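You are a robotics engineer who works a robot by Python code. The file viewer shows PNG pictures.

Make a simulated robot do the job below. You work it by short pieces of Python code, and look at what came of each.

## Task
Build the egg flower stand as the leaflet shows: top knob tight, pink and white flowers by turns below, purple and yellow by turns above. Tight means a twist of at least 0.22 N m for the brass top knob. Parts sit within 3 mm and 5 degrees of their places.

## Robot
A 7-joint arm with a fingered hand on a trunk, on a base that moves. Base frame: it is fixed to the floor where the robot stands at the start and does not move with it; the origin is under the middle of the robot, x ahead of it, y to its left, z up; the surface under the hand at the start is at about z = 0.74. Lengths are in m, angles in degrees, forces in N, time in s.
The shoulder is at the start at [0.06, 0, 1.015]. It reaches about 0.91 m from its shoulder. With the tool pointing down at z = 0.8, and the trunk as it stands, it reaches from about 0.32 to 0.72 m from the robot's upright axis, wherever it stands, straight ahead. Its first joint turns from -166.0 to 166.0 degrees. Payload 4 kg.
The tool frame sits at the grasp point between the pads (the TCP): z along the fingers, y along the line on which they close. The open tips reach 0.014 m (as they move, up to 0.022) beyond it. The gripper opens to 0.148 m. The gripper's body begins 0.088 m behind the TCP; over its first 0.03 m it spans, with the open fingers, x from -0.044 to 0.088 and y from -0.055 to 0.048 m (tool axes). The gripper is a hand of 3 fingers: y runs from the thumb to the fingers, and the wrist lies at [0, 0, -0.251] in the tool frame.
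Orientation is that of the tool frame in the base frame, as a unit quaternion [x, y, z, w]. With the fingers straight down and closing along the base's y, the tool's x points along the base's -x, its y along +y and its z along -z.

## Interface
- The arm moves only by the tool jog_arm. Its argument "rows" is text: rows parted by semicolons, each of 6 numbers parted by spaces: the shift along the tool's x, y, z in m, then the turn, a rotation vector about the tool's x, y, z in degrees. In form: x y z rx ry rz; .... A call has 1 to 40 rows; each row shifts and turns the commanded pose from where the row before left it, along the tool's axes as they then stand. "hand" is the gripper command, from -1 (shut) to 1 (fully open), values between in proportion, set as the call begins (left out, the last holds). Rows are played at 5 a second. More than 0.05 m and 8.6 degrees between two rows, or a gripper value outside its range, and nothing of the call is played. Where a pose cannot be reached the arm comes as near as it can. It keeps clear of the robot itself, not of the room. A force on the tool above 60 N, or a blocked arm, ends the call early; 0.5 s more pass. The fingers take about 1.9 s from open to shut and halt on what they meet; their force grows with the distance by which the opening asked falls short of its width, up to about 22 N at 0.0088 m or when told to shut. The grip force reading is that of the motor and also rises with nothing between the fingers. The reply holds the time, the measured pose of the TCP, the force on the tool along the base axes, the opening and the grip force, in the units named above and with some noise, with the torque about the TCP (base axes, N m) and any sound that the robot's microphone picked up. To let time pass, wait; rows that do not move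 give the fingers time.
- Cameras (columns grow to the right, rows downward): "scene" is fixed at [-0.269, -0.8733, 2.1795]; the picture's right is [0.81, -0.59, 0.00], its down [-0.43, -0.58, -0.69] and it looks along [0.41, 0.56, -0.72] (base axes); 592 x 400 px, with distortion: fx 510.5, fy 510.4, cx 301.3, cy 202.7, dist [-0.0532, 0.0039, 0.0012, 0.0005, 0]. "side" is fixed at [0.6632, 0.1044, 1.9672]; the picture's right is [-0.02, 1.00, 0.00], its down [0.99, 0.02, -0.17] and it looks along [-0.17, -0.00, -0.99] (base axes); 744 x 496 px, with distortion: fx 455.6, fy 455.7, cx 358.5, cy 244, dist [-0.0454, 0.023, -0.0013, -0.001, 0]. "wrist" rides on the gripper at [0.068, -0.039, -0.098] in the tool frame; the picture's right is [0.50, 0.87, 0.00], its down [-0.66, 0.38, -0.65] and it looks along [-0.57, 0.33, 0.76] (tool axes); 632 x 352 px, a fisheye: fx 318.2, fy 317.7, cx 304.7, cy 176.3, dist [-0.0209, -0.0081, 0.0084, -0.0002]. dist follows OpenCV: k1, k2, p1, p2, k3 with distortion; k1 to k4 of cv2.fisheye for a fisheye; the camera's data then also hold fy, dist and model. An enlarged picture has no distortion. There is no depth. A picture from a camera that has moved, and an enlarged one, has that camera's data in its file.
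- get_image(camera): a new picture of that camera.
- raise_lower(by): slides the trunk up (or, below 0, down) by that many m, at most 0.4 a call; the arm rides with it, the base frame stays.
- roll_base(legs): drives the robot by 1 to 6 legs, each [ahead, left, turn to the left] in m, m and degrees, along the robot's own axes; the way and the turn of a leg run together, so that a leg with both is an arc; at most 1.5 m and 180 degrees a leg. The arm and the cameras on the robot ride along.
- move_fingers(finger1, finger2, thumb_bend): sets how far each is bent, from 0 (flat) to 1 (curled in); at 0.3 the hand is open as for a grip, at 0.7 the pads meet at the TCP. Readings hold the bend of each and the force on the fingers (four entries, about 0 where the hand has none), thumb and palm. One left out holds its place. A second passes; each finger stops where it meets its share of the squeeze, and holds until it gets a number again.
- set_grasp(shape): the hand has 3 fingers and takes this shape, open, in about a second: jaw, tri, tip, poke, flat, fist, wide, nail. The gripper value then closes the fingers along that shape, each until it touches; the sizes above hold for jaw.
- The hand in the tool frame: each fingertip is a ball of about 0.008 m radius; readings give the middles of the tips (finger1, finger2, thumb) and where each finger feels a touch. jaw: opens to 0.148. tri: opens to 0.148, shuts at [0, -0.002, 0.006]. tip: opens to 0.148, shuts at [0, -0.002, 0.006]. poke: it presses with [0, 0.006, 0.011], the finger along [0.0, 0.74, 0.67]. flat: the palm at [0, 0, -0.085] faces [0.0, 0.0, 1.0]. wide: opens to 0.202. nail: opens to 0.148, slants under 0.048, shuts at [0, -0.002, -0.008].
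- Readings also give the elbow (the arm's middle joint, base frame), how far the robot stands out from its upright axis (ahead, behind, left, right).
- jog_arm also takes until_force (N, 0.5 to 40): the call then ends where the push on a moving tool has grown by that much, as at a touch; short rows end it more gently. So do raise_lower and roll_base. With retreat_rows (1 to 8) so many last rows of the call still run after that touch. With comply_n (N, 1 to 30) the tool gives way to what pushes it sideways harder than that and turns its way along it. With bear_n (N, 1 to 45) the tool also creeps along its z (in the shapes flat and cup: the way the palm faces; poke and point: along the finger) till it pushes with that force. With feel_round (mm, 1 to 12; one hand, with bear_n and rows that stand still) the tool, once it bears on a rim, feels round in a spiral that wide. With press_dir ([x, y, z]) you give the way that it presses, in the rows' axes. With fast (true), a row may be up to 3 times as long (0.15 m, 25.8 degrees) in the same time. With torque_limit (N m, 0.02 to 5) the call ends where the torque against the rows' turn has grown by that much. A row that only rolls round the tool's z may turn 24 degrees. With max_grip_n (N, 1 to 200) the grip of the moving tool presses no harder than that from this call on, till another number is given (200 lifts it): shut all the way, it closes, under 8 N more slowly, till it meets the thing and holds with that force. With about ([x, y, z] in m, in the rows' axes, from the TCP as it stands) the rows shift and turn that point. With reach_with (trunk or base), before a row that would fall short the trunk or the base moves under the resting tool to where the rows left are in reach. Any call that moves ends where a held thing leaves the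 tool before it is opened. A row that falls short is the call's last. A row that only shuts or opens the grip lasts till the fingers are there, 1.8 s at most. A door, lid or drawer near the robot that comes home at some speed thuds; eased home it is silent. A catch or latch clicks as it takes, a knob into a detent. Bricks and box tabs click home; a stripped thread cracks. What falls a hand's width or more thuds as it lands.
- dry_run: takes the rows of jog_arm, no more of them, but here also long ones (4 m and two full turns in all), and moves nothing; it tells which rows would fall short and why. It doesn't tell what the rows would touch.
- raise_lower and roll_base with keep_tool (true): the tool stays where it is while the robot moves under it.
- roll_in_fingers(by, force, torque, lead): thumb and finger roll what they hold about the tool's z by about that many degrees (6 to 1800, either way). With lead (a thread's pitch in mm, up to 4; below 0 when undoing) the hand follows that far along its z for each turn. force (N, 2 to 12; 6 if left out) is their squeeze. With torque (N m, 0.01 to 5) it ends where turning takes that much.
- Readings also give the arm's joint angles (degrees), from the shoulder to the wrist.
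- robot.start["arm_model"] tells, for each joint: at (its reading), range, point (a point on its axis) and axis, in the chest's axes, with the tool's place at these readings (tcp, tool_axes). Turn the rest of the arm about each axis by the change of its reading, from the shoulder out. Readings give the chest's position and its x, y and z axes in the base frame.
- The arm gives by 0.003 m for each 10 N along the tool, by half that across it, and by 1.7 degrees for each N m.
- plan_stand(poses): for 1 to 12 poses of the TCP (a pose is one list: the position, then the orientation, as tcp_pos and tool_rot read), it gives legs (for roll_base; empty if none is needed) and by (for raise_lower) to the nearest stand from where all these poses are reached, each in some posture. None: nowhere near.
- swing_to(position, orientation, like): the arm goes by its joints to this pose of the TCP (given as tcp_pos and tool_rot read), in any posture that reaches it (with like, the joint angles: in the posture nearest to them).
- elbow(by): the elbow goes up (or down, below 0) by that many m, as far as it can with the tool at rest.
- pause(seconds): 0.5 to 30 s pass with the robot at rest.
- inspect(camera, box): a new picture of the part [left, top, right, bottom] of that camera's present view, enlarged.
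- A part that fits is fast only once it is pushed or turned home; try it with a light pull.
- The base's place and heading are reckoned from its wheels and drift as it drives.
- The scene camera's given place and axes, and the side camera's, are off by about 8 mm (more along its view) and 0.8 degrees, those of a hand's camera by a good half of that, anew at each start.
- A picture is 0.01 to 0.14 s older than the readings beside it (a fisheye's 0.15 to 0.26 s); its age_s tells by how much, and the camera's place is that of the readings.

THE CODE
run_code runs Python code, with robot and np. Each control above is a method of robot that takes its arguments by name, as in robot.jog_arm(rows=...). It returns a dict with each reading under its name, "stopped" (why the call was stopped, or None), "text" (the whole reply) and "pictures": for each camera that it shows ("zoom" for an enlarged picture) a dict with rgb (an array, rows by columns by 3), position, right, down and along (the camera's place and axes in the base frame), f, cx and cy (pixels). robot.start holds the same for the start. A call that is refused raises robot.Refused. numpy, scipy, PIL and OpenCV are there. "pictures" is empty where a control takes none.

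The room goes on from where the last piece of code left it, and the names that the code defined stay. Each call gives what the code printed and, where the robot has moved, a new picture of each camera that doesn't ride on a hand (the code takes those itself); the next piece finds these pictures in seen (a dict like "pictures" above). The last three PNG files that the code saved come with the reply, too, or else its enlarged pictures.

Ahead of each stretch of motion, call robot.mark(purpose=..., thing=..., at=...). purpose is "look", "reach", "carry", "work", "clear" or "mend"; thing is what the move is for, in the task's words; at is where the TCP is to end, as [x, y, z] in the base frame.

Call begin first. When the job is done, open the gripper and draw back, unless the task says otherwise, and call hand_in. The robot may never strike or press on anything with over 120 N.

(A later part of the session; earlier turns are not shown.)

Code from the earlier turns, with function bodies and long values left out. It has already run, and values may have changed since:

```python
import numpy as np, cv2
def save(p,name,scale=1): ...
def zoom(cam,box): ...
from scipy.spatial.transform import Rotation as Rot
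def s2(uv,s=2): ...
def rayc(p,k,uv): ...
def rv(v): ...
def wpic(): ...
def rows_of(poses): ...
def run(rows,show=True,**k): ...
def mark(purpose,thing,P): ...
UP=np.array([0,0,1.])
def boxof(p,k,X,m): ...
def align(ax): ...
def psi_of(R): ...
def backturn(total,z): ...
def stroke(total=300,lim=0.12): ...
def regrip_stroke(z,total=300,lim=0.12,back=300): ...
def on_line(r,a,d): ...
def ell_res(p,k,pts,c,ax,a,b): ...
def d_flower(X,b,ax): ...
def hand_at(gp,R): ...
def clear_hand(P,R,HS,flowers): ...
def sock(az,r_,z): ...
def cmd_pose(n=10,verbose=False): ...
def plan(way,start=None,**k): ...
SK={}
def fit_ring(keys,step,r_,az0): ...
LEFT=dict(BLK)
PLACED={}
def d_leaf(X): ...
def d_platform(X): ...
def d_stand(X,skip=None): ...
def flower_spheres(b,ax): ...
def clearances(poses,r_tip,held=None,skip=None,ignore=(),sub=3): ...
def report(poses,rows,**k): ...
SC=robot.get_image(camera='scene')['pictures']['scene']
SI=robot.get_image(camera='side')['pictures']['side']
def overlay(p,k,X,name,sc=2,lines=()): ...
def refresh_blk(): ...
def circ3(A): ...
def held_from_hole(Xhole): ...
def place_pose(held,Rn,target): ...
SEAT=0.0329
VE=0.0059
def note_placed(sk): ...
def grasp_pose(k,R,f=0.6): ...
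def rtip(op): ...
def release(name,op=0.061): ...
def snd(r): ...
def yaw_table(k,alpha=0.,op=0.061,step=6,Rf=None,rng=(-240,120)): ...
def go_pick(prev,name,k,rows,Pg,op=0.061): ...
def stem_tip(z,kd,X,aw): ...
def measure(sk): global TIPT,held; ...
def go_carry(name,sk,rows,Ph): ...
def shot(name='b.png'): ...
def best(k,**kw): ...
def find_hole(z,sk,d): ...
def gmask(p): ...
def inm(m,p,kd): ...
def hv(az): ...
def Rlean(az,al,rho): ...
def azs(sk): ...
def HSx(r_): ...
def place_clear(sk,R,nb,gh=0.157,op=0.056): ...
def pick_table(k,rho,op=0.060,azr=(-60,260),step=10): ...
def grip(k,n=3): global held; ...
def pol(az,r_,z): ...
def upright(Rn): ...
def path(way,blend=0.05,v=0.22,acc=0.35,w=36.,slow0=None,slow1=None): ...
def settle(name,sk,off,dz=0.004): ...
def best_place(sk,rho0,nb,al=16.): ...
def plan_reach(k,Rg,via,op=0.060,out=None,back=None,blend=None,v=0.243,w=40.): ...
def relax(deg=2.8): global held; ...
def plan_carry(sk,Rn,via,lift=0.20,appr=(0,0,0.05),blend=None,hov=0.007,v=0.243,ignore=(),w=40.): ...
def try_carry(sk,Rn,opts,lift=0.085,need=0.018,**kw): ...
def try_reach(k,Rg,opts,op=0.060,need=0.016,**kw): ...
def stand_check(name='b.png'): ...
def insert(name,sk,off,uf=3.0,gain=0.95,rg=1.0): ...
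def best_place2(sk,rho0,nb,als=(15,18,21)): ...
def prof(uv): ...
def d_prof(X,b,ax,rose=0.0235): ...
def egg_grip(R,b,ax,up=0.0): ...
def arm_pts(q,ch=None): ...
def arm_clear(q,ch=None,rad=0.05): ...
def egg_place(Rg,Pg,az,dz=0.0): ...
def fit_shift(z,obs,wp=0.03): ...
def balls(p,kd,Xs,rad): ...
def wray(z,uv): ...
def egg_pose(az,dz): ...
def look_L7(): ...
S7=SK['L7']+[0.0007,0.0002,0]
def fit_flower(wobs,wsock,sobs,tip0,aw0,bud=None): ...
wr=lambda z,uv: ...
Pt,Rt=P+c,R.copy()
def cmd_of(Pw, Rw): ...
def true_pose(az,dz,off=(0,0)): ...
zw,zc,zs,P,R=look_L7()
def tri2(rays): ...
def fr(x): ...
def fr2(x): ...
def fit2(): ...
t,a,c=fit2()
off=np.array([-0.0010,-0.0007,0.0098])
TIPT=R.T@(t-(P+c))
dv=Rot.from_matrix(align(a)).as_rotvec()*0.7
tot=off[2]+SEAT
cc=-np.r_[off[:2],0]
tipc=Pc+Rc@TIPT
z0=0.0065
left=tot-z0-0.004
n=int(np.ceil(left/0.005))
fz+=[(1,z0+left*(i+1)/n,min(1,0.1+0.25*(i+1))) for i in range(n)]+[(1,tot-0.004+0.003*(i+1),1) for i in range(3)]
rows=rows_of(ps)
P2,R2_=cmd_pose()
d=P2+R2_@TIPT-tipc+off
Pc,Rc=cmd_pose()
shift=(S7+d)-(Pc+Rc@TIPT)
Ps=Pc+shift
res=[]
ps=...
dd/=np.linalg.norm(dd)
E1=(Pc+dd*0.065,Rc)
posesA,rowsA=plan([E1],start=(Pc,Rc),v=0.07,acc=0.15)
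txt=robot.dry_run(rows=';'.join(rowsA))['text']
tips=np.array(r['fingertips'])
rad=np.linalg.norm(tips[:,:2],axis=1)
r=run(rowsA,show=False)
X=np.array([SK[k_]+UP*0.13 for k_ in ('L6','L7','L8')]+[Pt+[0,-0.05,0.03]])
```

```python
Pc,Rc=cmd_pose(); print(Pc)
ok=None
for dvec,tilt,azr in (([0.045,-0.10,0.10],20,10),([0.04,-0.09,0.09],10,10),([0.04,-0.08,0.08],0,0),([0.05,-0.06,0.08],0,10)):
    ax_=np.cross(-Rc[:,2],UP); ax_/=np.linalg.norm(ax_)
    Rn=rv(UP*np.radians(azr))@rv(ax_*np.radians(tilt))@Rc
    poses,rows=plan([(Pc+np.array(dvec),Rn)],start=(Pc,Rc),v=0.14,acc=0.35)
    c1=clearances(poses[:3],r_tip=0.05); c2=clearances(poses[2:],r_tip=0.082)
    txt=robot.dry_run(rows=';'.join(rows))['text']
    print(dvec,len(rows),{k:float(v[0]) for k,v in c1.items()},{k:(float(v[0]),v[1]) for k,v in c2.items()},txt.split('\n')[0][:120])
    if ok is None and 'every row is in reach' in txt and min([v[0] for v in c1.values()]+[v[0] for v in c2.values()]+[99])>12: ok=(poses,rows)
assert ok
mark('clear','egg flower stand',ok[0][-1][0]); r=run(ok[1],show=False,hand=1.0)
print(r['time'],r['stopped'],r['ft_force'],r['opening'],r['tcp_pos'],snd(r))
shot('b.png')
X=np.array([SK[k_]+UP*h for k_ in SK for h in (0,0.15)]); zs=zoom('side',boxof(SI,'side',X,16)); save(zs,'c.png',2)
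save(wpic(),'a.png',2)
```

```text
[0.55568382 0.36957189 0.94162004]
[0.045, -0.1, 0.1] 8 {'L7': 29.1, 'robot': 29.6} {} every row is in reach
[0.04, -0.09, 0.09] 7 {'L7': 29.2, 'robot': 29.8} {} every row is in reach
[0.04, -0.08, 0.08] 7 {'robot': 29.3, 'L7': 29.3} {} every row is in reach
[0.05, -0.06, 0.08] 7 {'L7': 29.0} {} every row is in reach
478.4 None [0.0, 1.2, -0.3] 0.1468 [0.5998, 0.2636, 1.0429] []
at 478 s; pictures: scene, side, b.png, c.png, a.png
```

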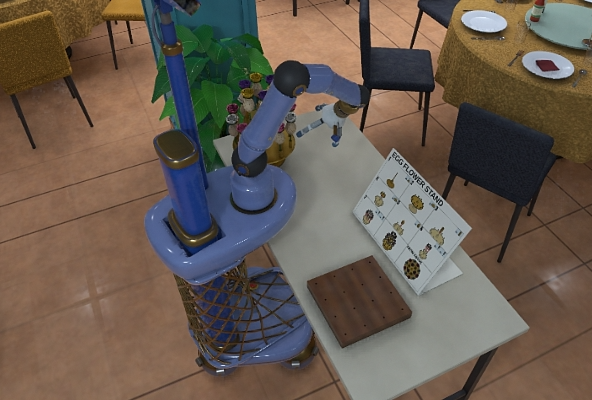

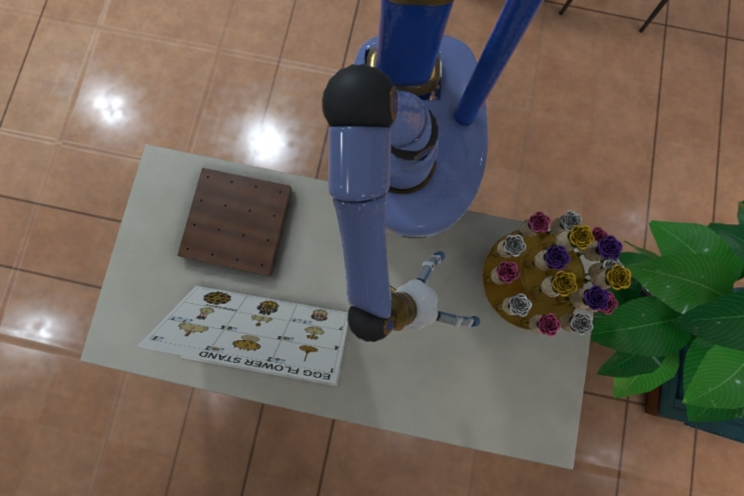

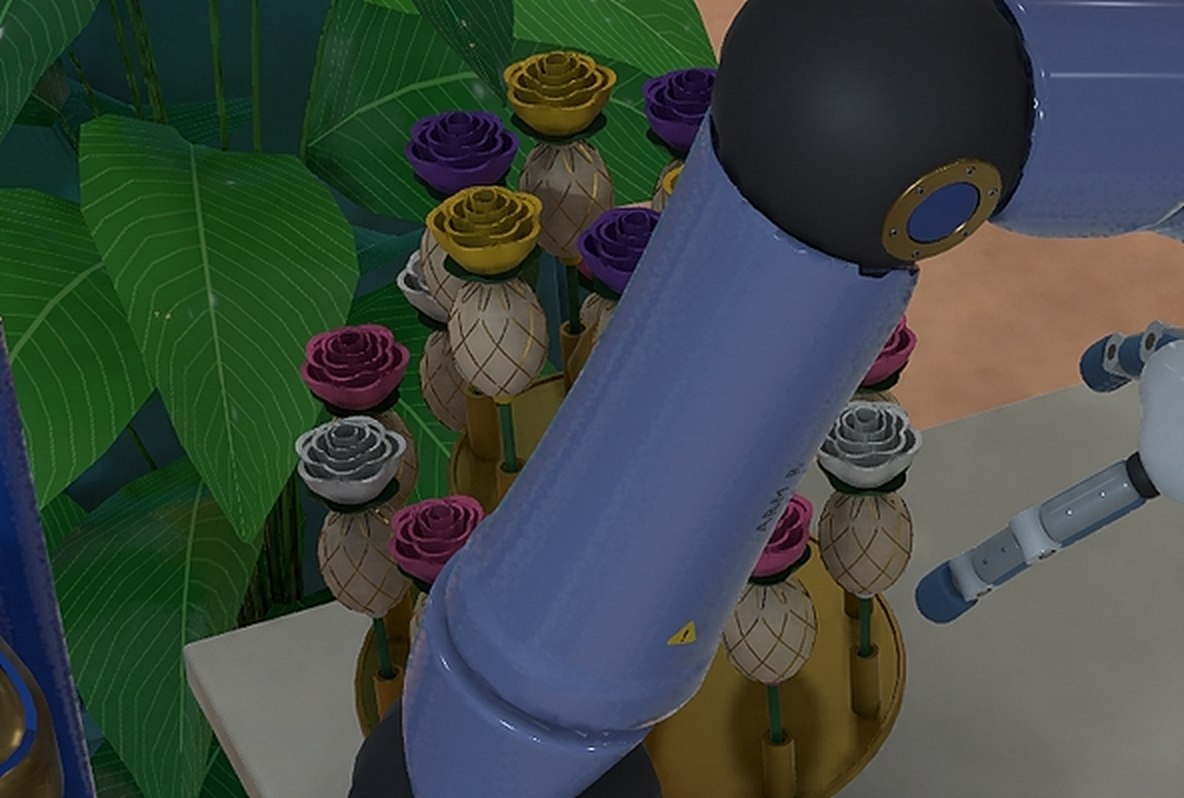

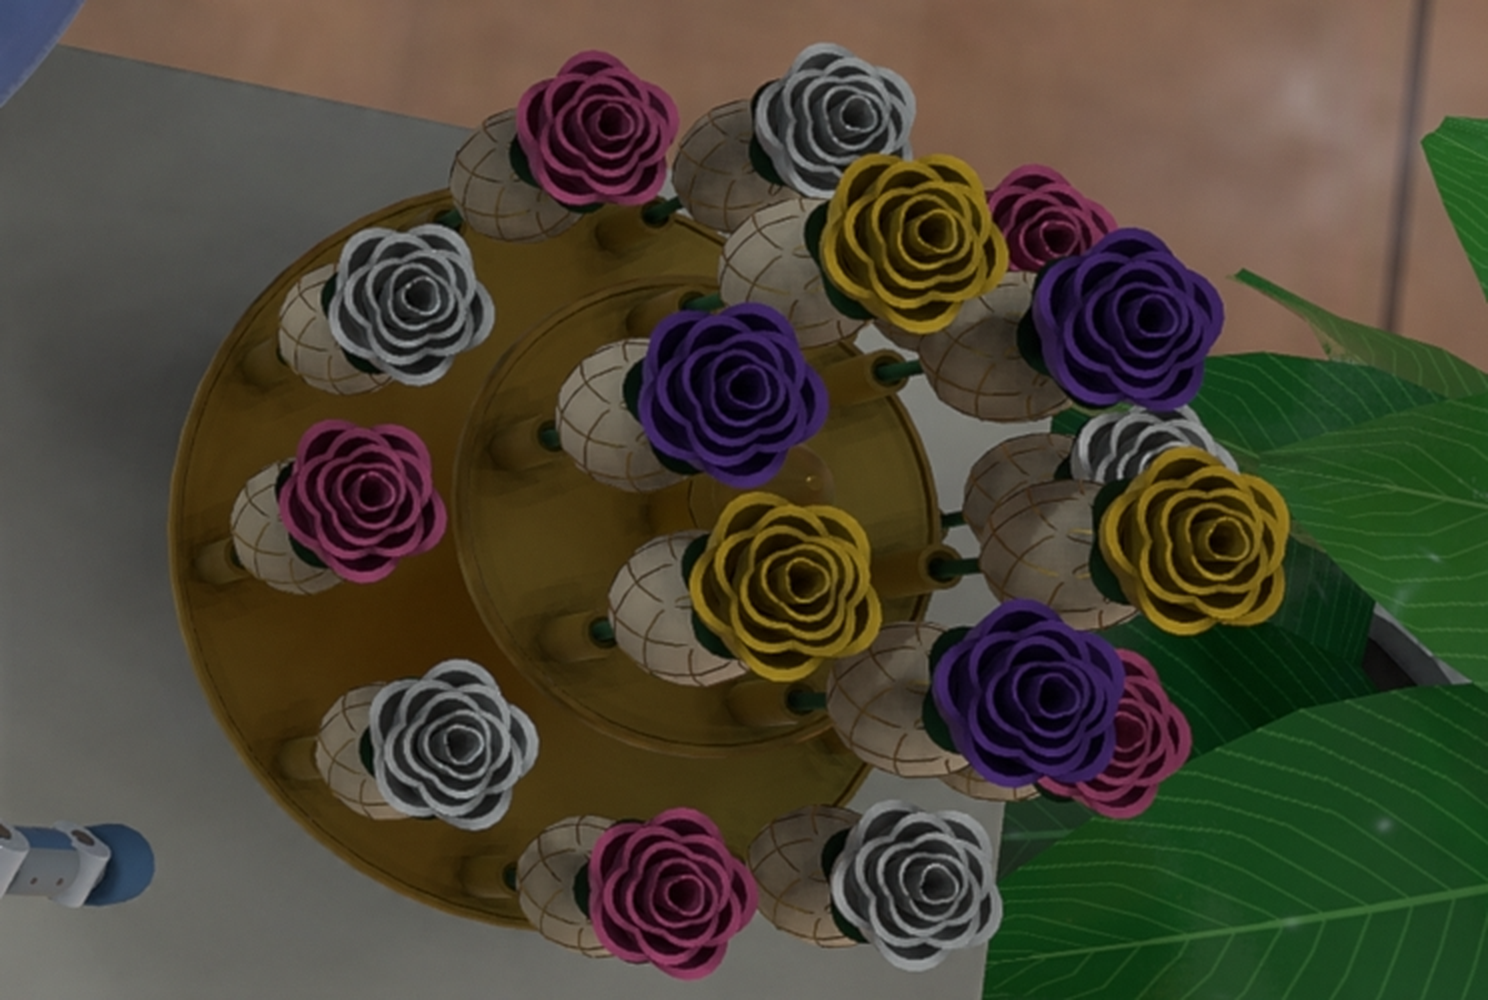

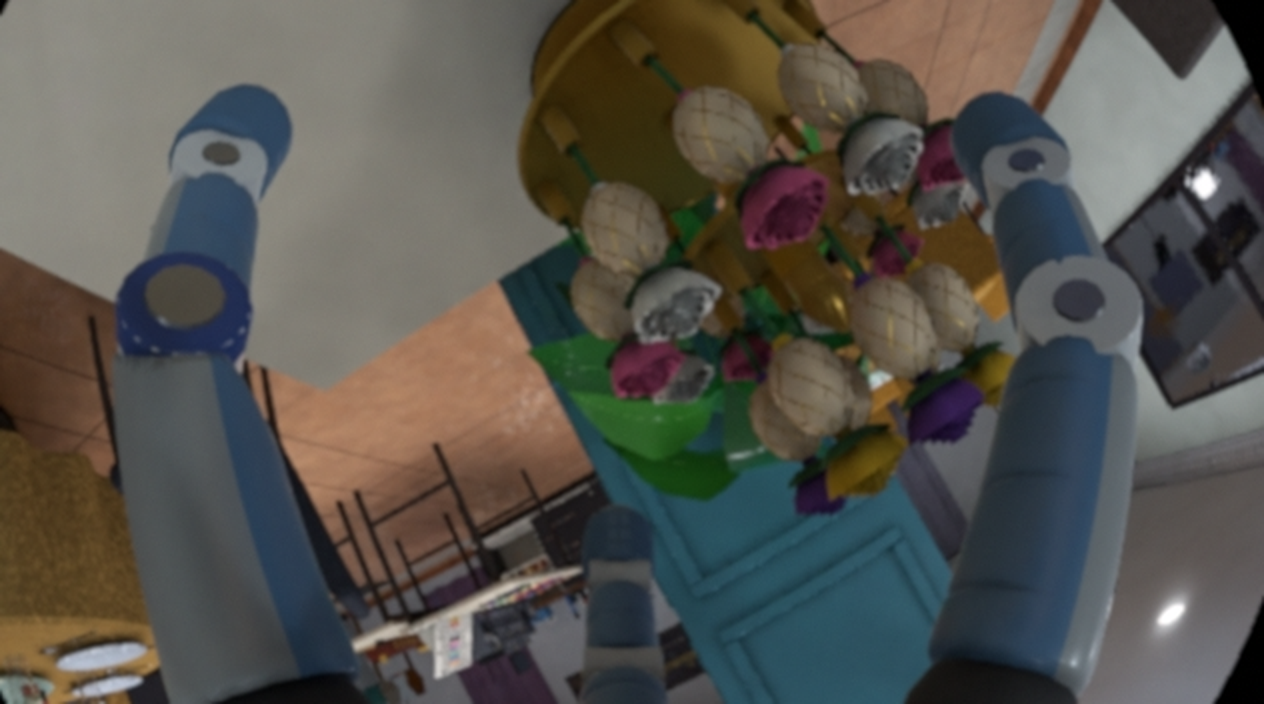

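```python
buds={'L5':(611,123),'L4':(853,114),'L3':(1054,238),'L1':(1131,734),'L0':(937,882),'L9':(682,894),'L8':(463,744),'L7':(372,490),'L6':(421,296),
      'U4':(747,387),'U3':(934,229),'U2':(1155,316),'U1':(1225,538),'U0':(1056,696),'U5':(804,580)}
for k_,uv in buds.items():
    o,d_=rayc(zs,'side',s2(uv)); 
    best=min((kk for kk in SK if kk[0]==k_[0]),key=lambda kk:np.linalg.norm((o+d_*((SK[kk][2]+0.1735-SEAT-o[2])/d_[2]))[:2]-SK[kk][:2]))
    X=o+d_*((SK[best][2]+0.1735-SEAT-o[2])/d_[2]); e=X[:2]-SK[best][:2]
    print(k_,best,'bud off mm',(e*1000).round(1),'lean deg',round(np.degrees(np.linalg.norm(e)/0.165),1))
Xs=np.array([SK[k_]+UP*h for k_ in ('L7','L8') for h in (-0.03,0.15)]); zc=zoom('scene',boxof(SC,'scene',Xs,8))
Xp=np.array([SK[k_]+UP*h for k_ in ('L7','L8') for h in (0,0.0675-SEAT)])
print(overlay(zc,'scene',Xp,'a.png').round(0))
save(zoom('scene',[345,140,480,300]),'b.png',2)
W=wpic(); Xw=np.array([SK[k_]+UP*h for k_ in ('L6','L7','L8') for h in (-0.03,0.15)]); zw=zoom('wrist',boxof(W,'wrist',Xw,12)); save(zw,'c.png',2)
```

```text
L5 L5 bud off mm [-3.3 -2.4] lean deg 1.4
L4 L4 bud off mm [-3.8 -0.4] lean deg 1.3
L3 L3 bud off mm [-5.8 -2.3] lean deg 2.2
L1 L1 bud off mm [5.7 2.4] lean deg 2.2
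L0 L0 bud off mm [ 4.5 -1.7] lean deg 1.7
L9 L9 bud off mm [ 5.6 -4.7] lean deg 2.5
L8 L8 bud off mm [ 2.6 -6.5] lean deg 2.4
L7 L7 bud off mm [-4.6 -4.7] lean deg 2.3
L6 L6 bud off mm [ 5.8 -6.3] lean deg 3.0
U4 U4 bud off mm [ 6.1 -5.2] lean deg 2.8
U3 U3 bud off mm [3. 1.] lean deg 1.1
U2 U2 bud off mm [5.6 0.3] lean deg 1.9
U1 U1 bud off mm [4.3 2.2] lean deg 1.7
U0 U0 bud off mm [6.  0.8] lean deg 2.1
U5 U5 bud off mm [-3.  -5.1] lean deg 2.0
[[537. 620.]
 [532. 534.]
 [666. 495.]
 [663. 408.]]
at 478 s; pictures: a.png, b.png, c.png
```

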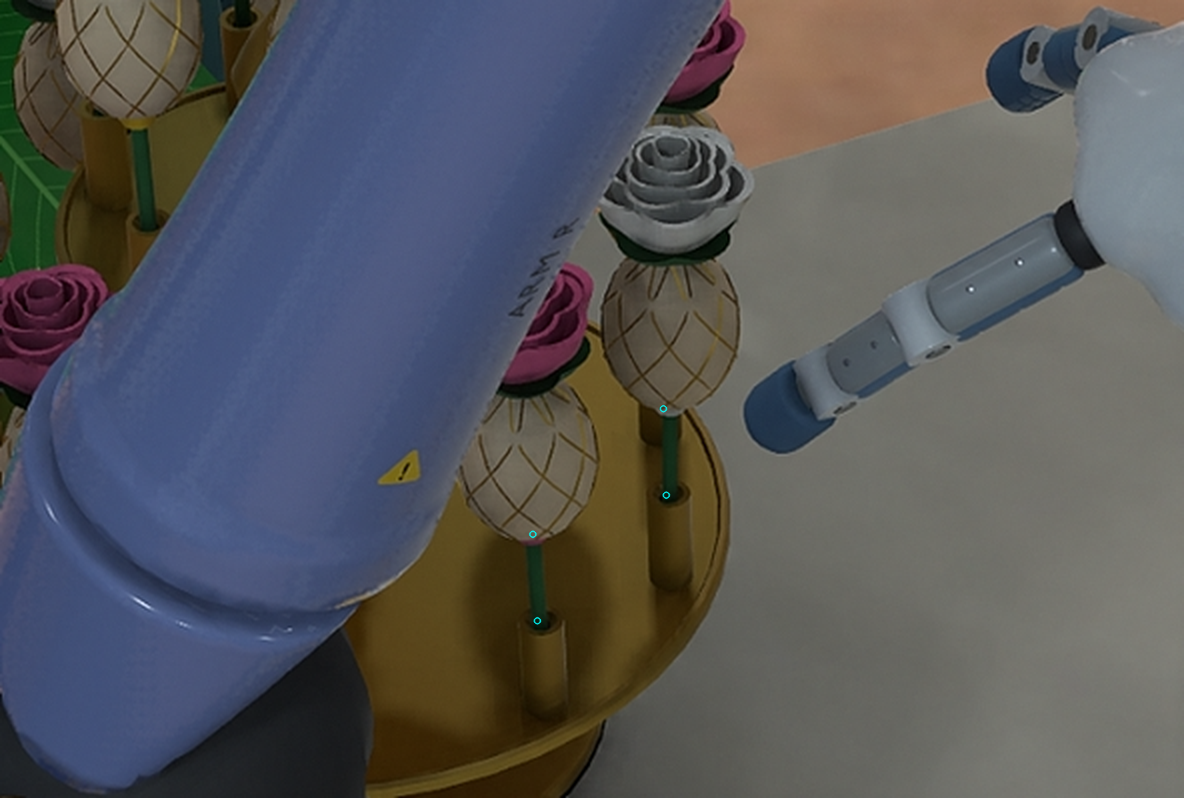

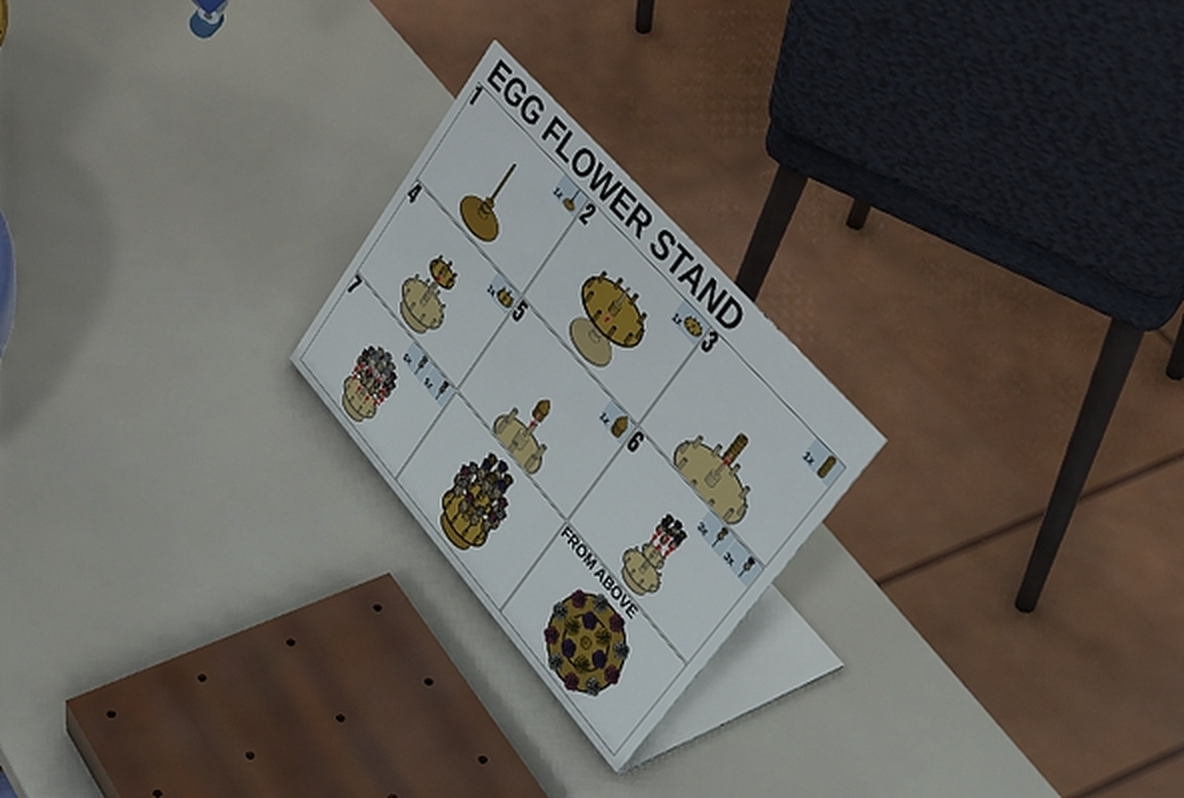

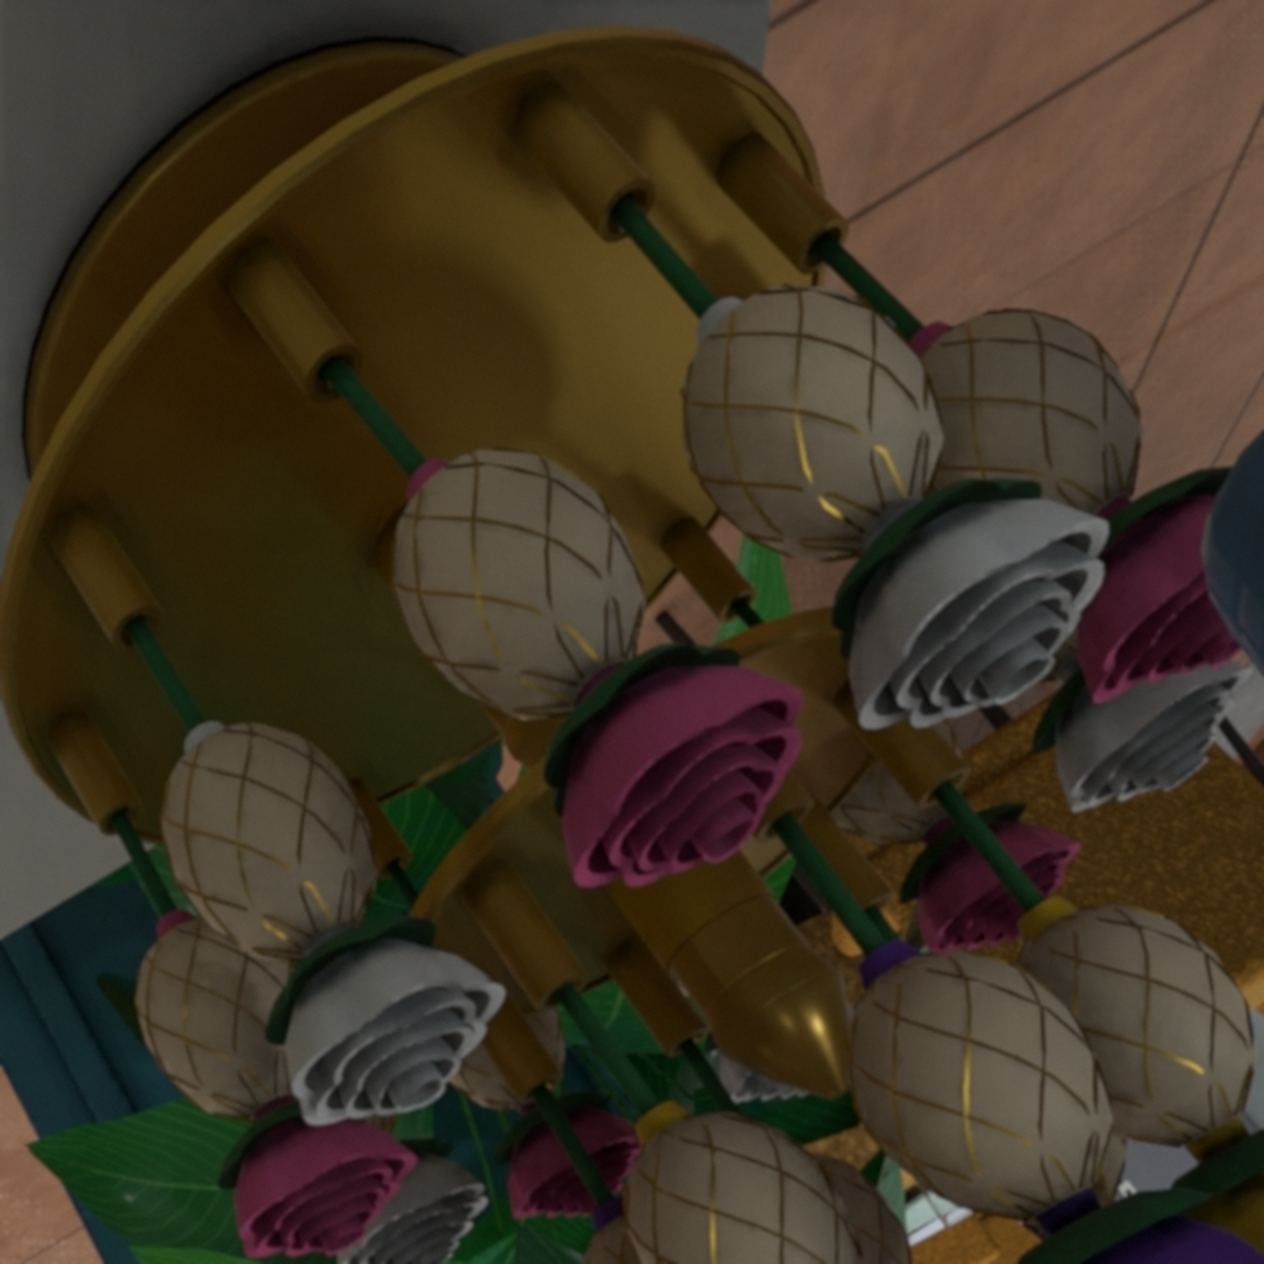

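Request:
hand_in()

```text
Handed in.
```

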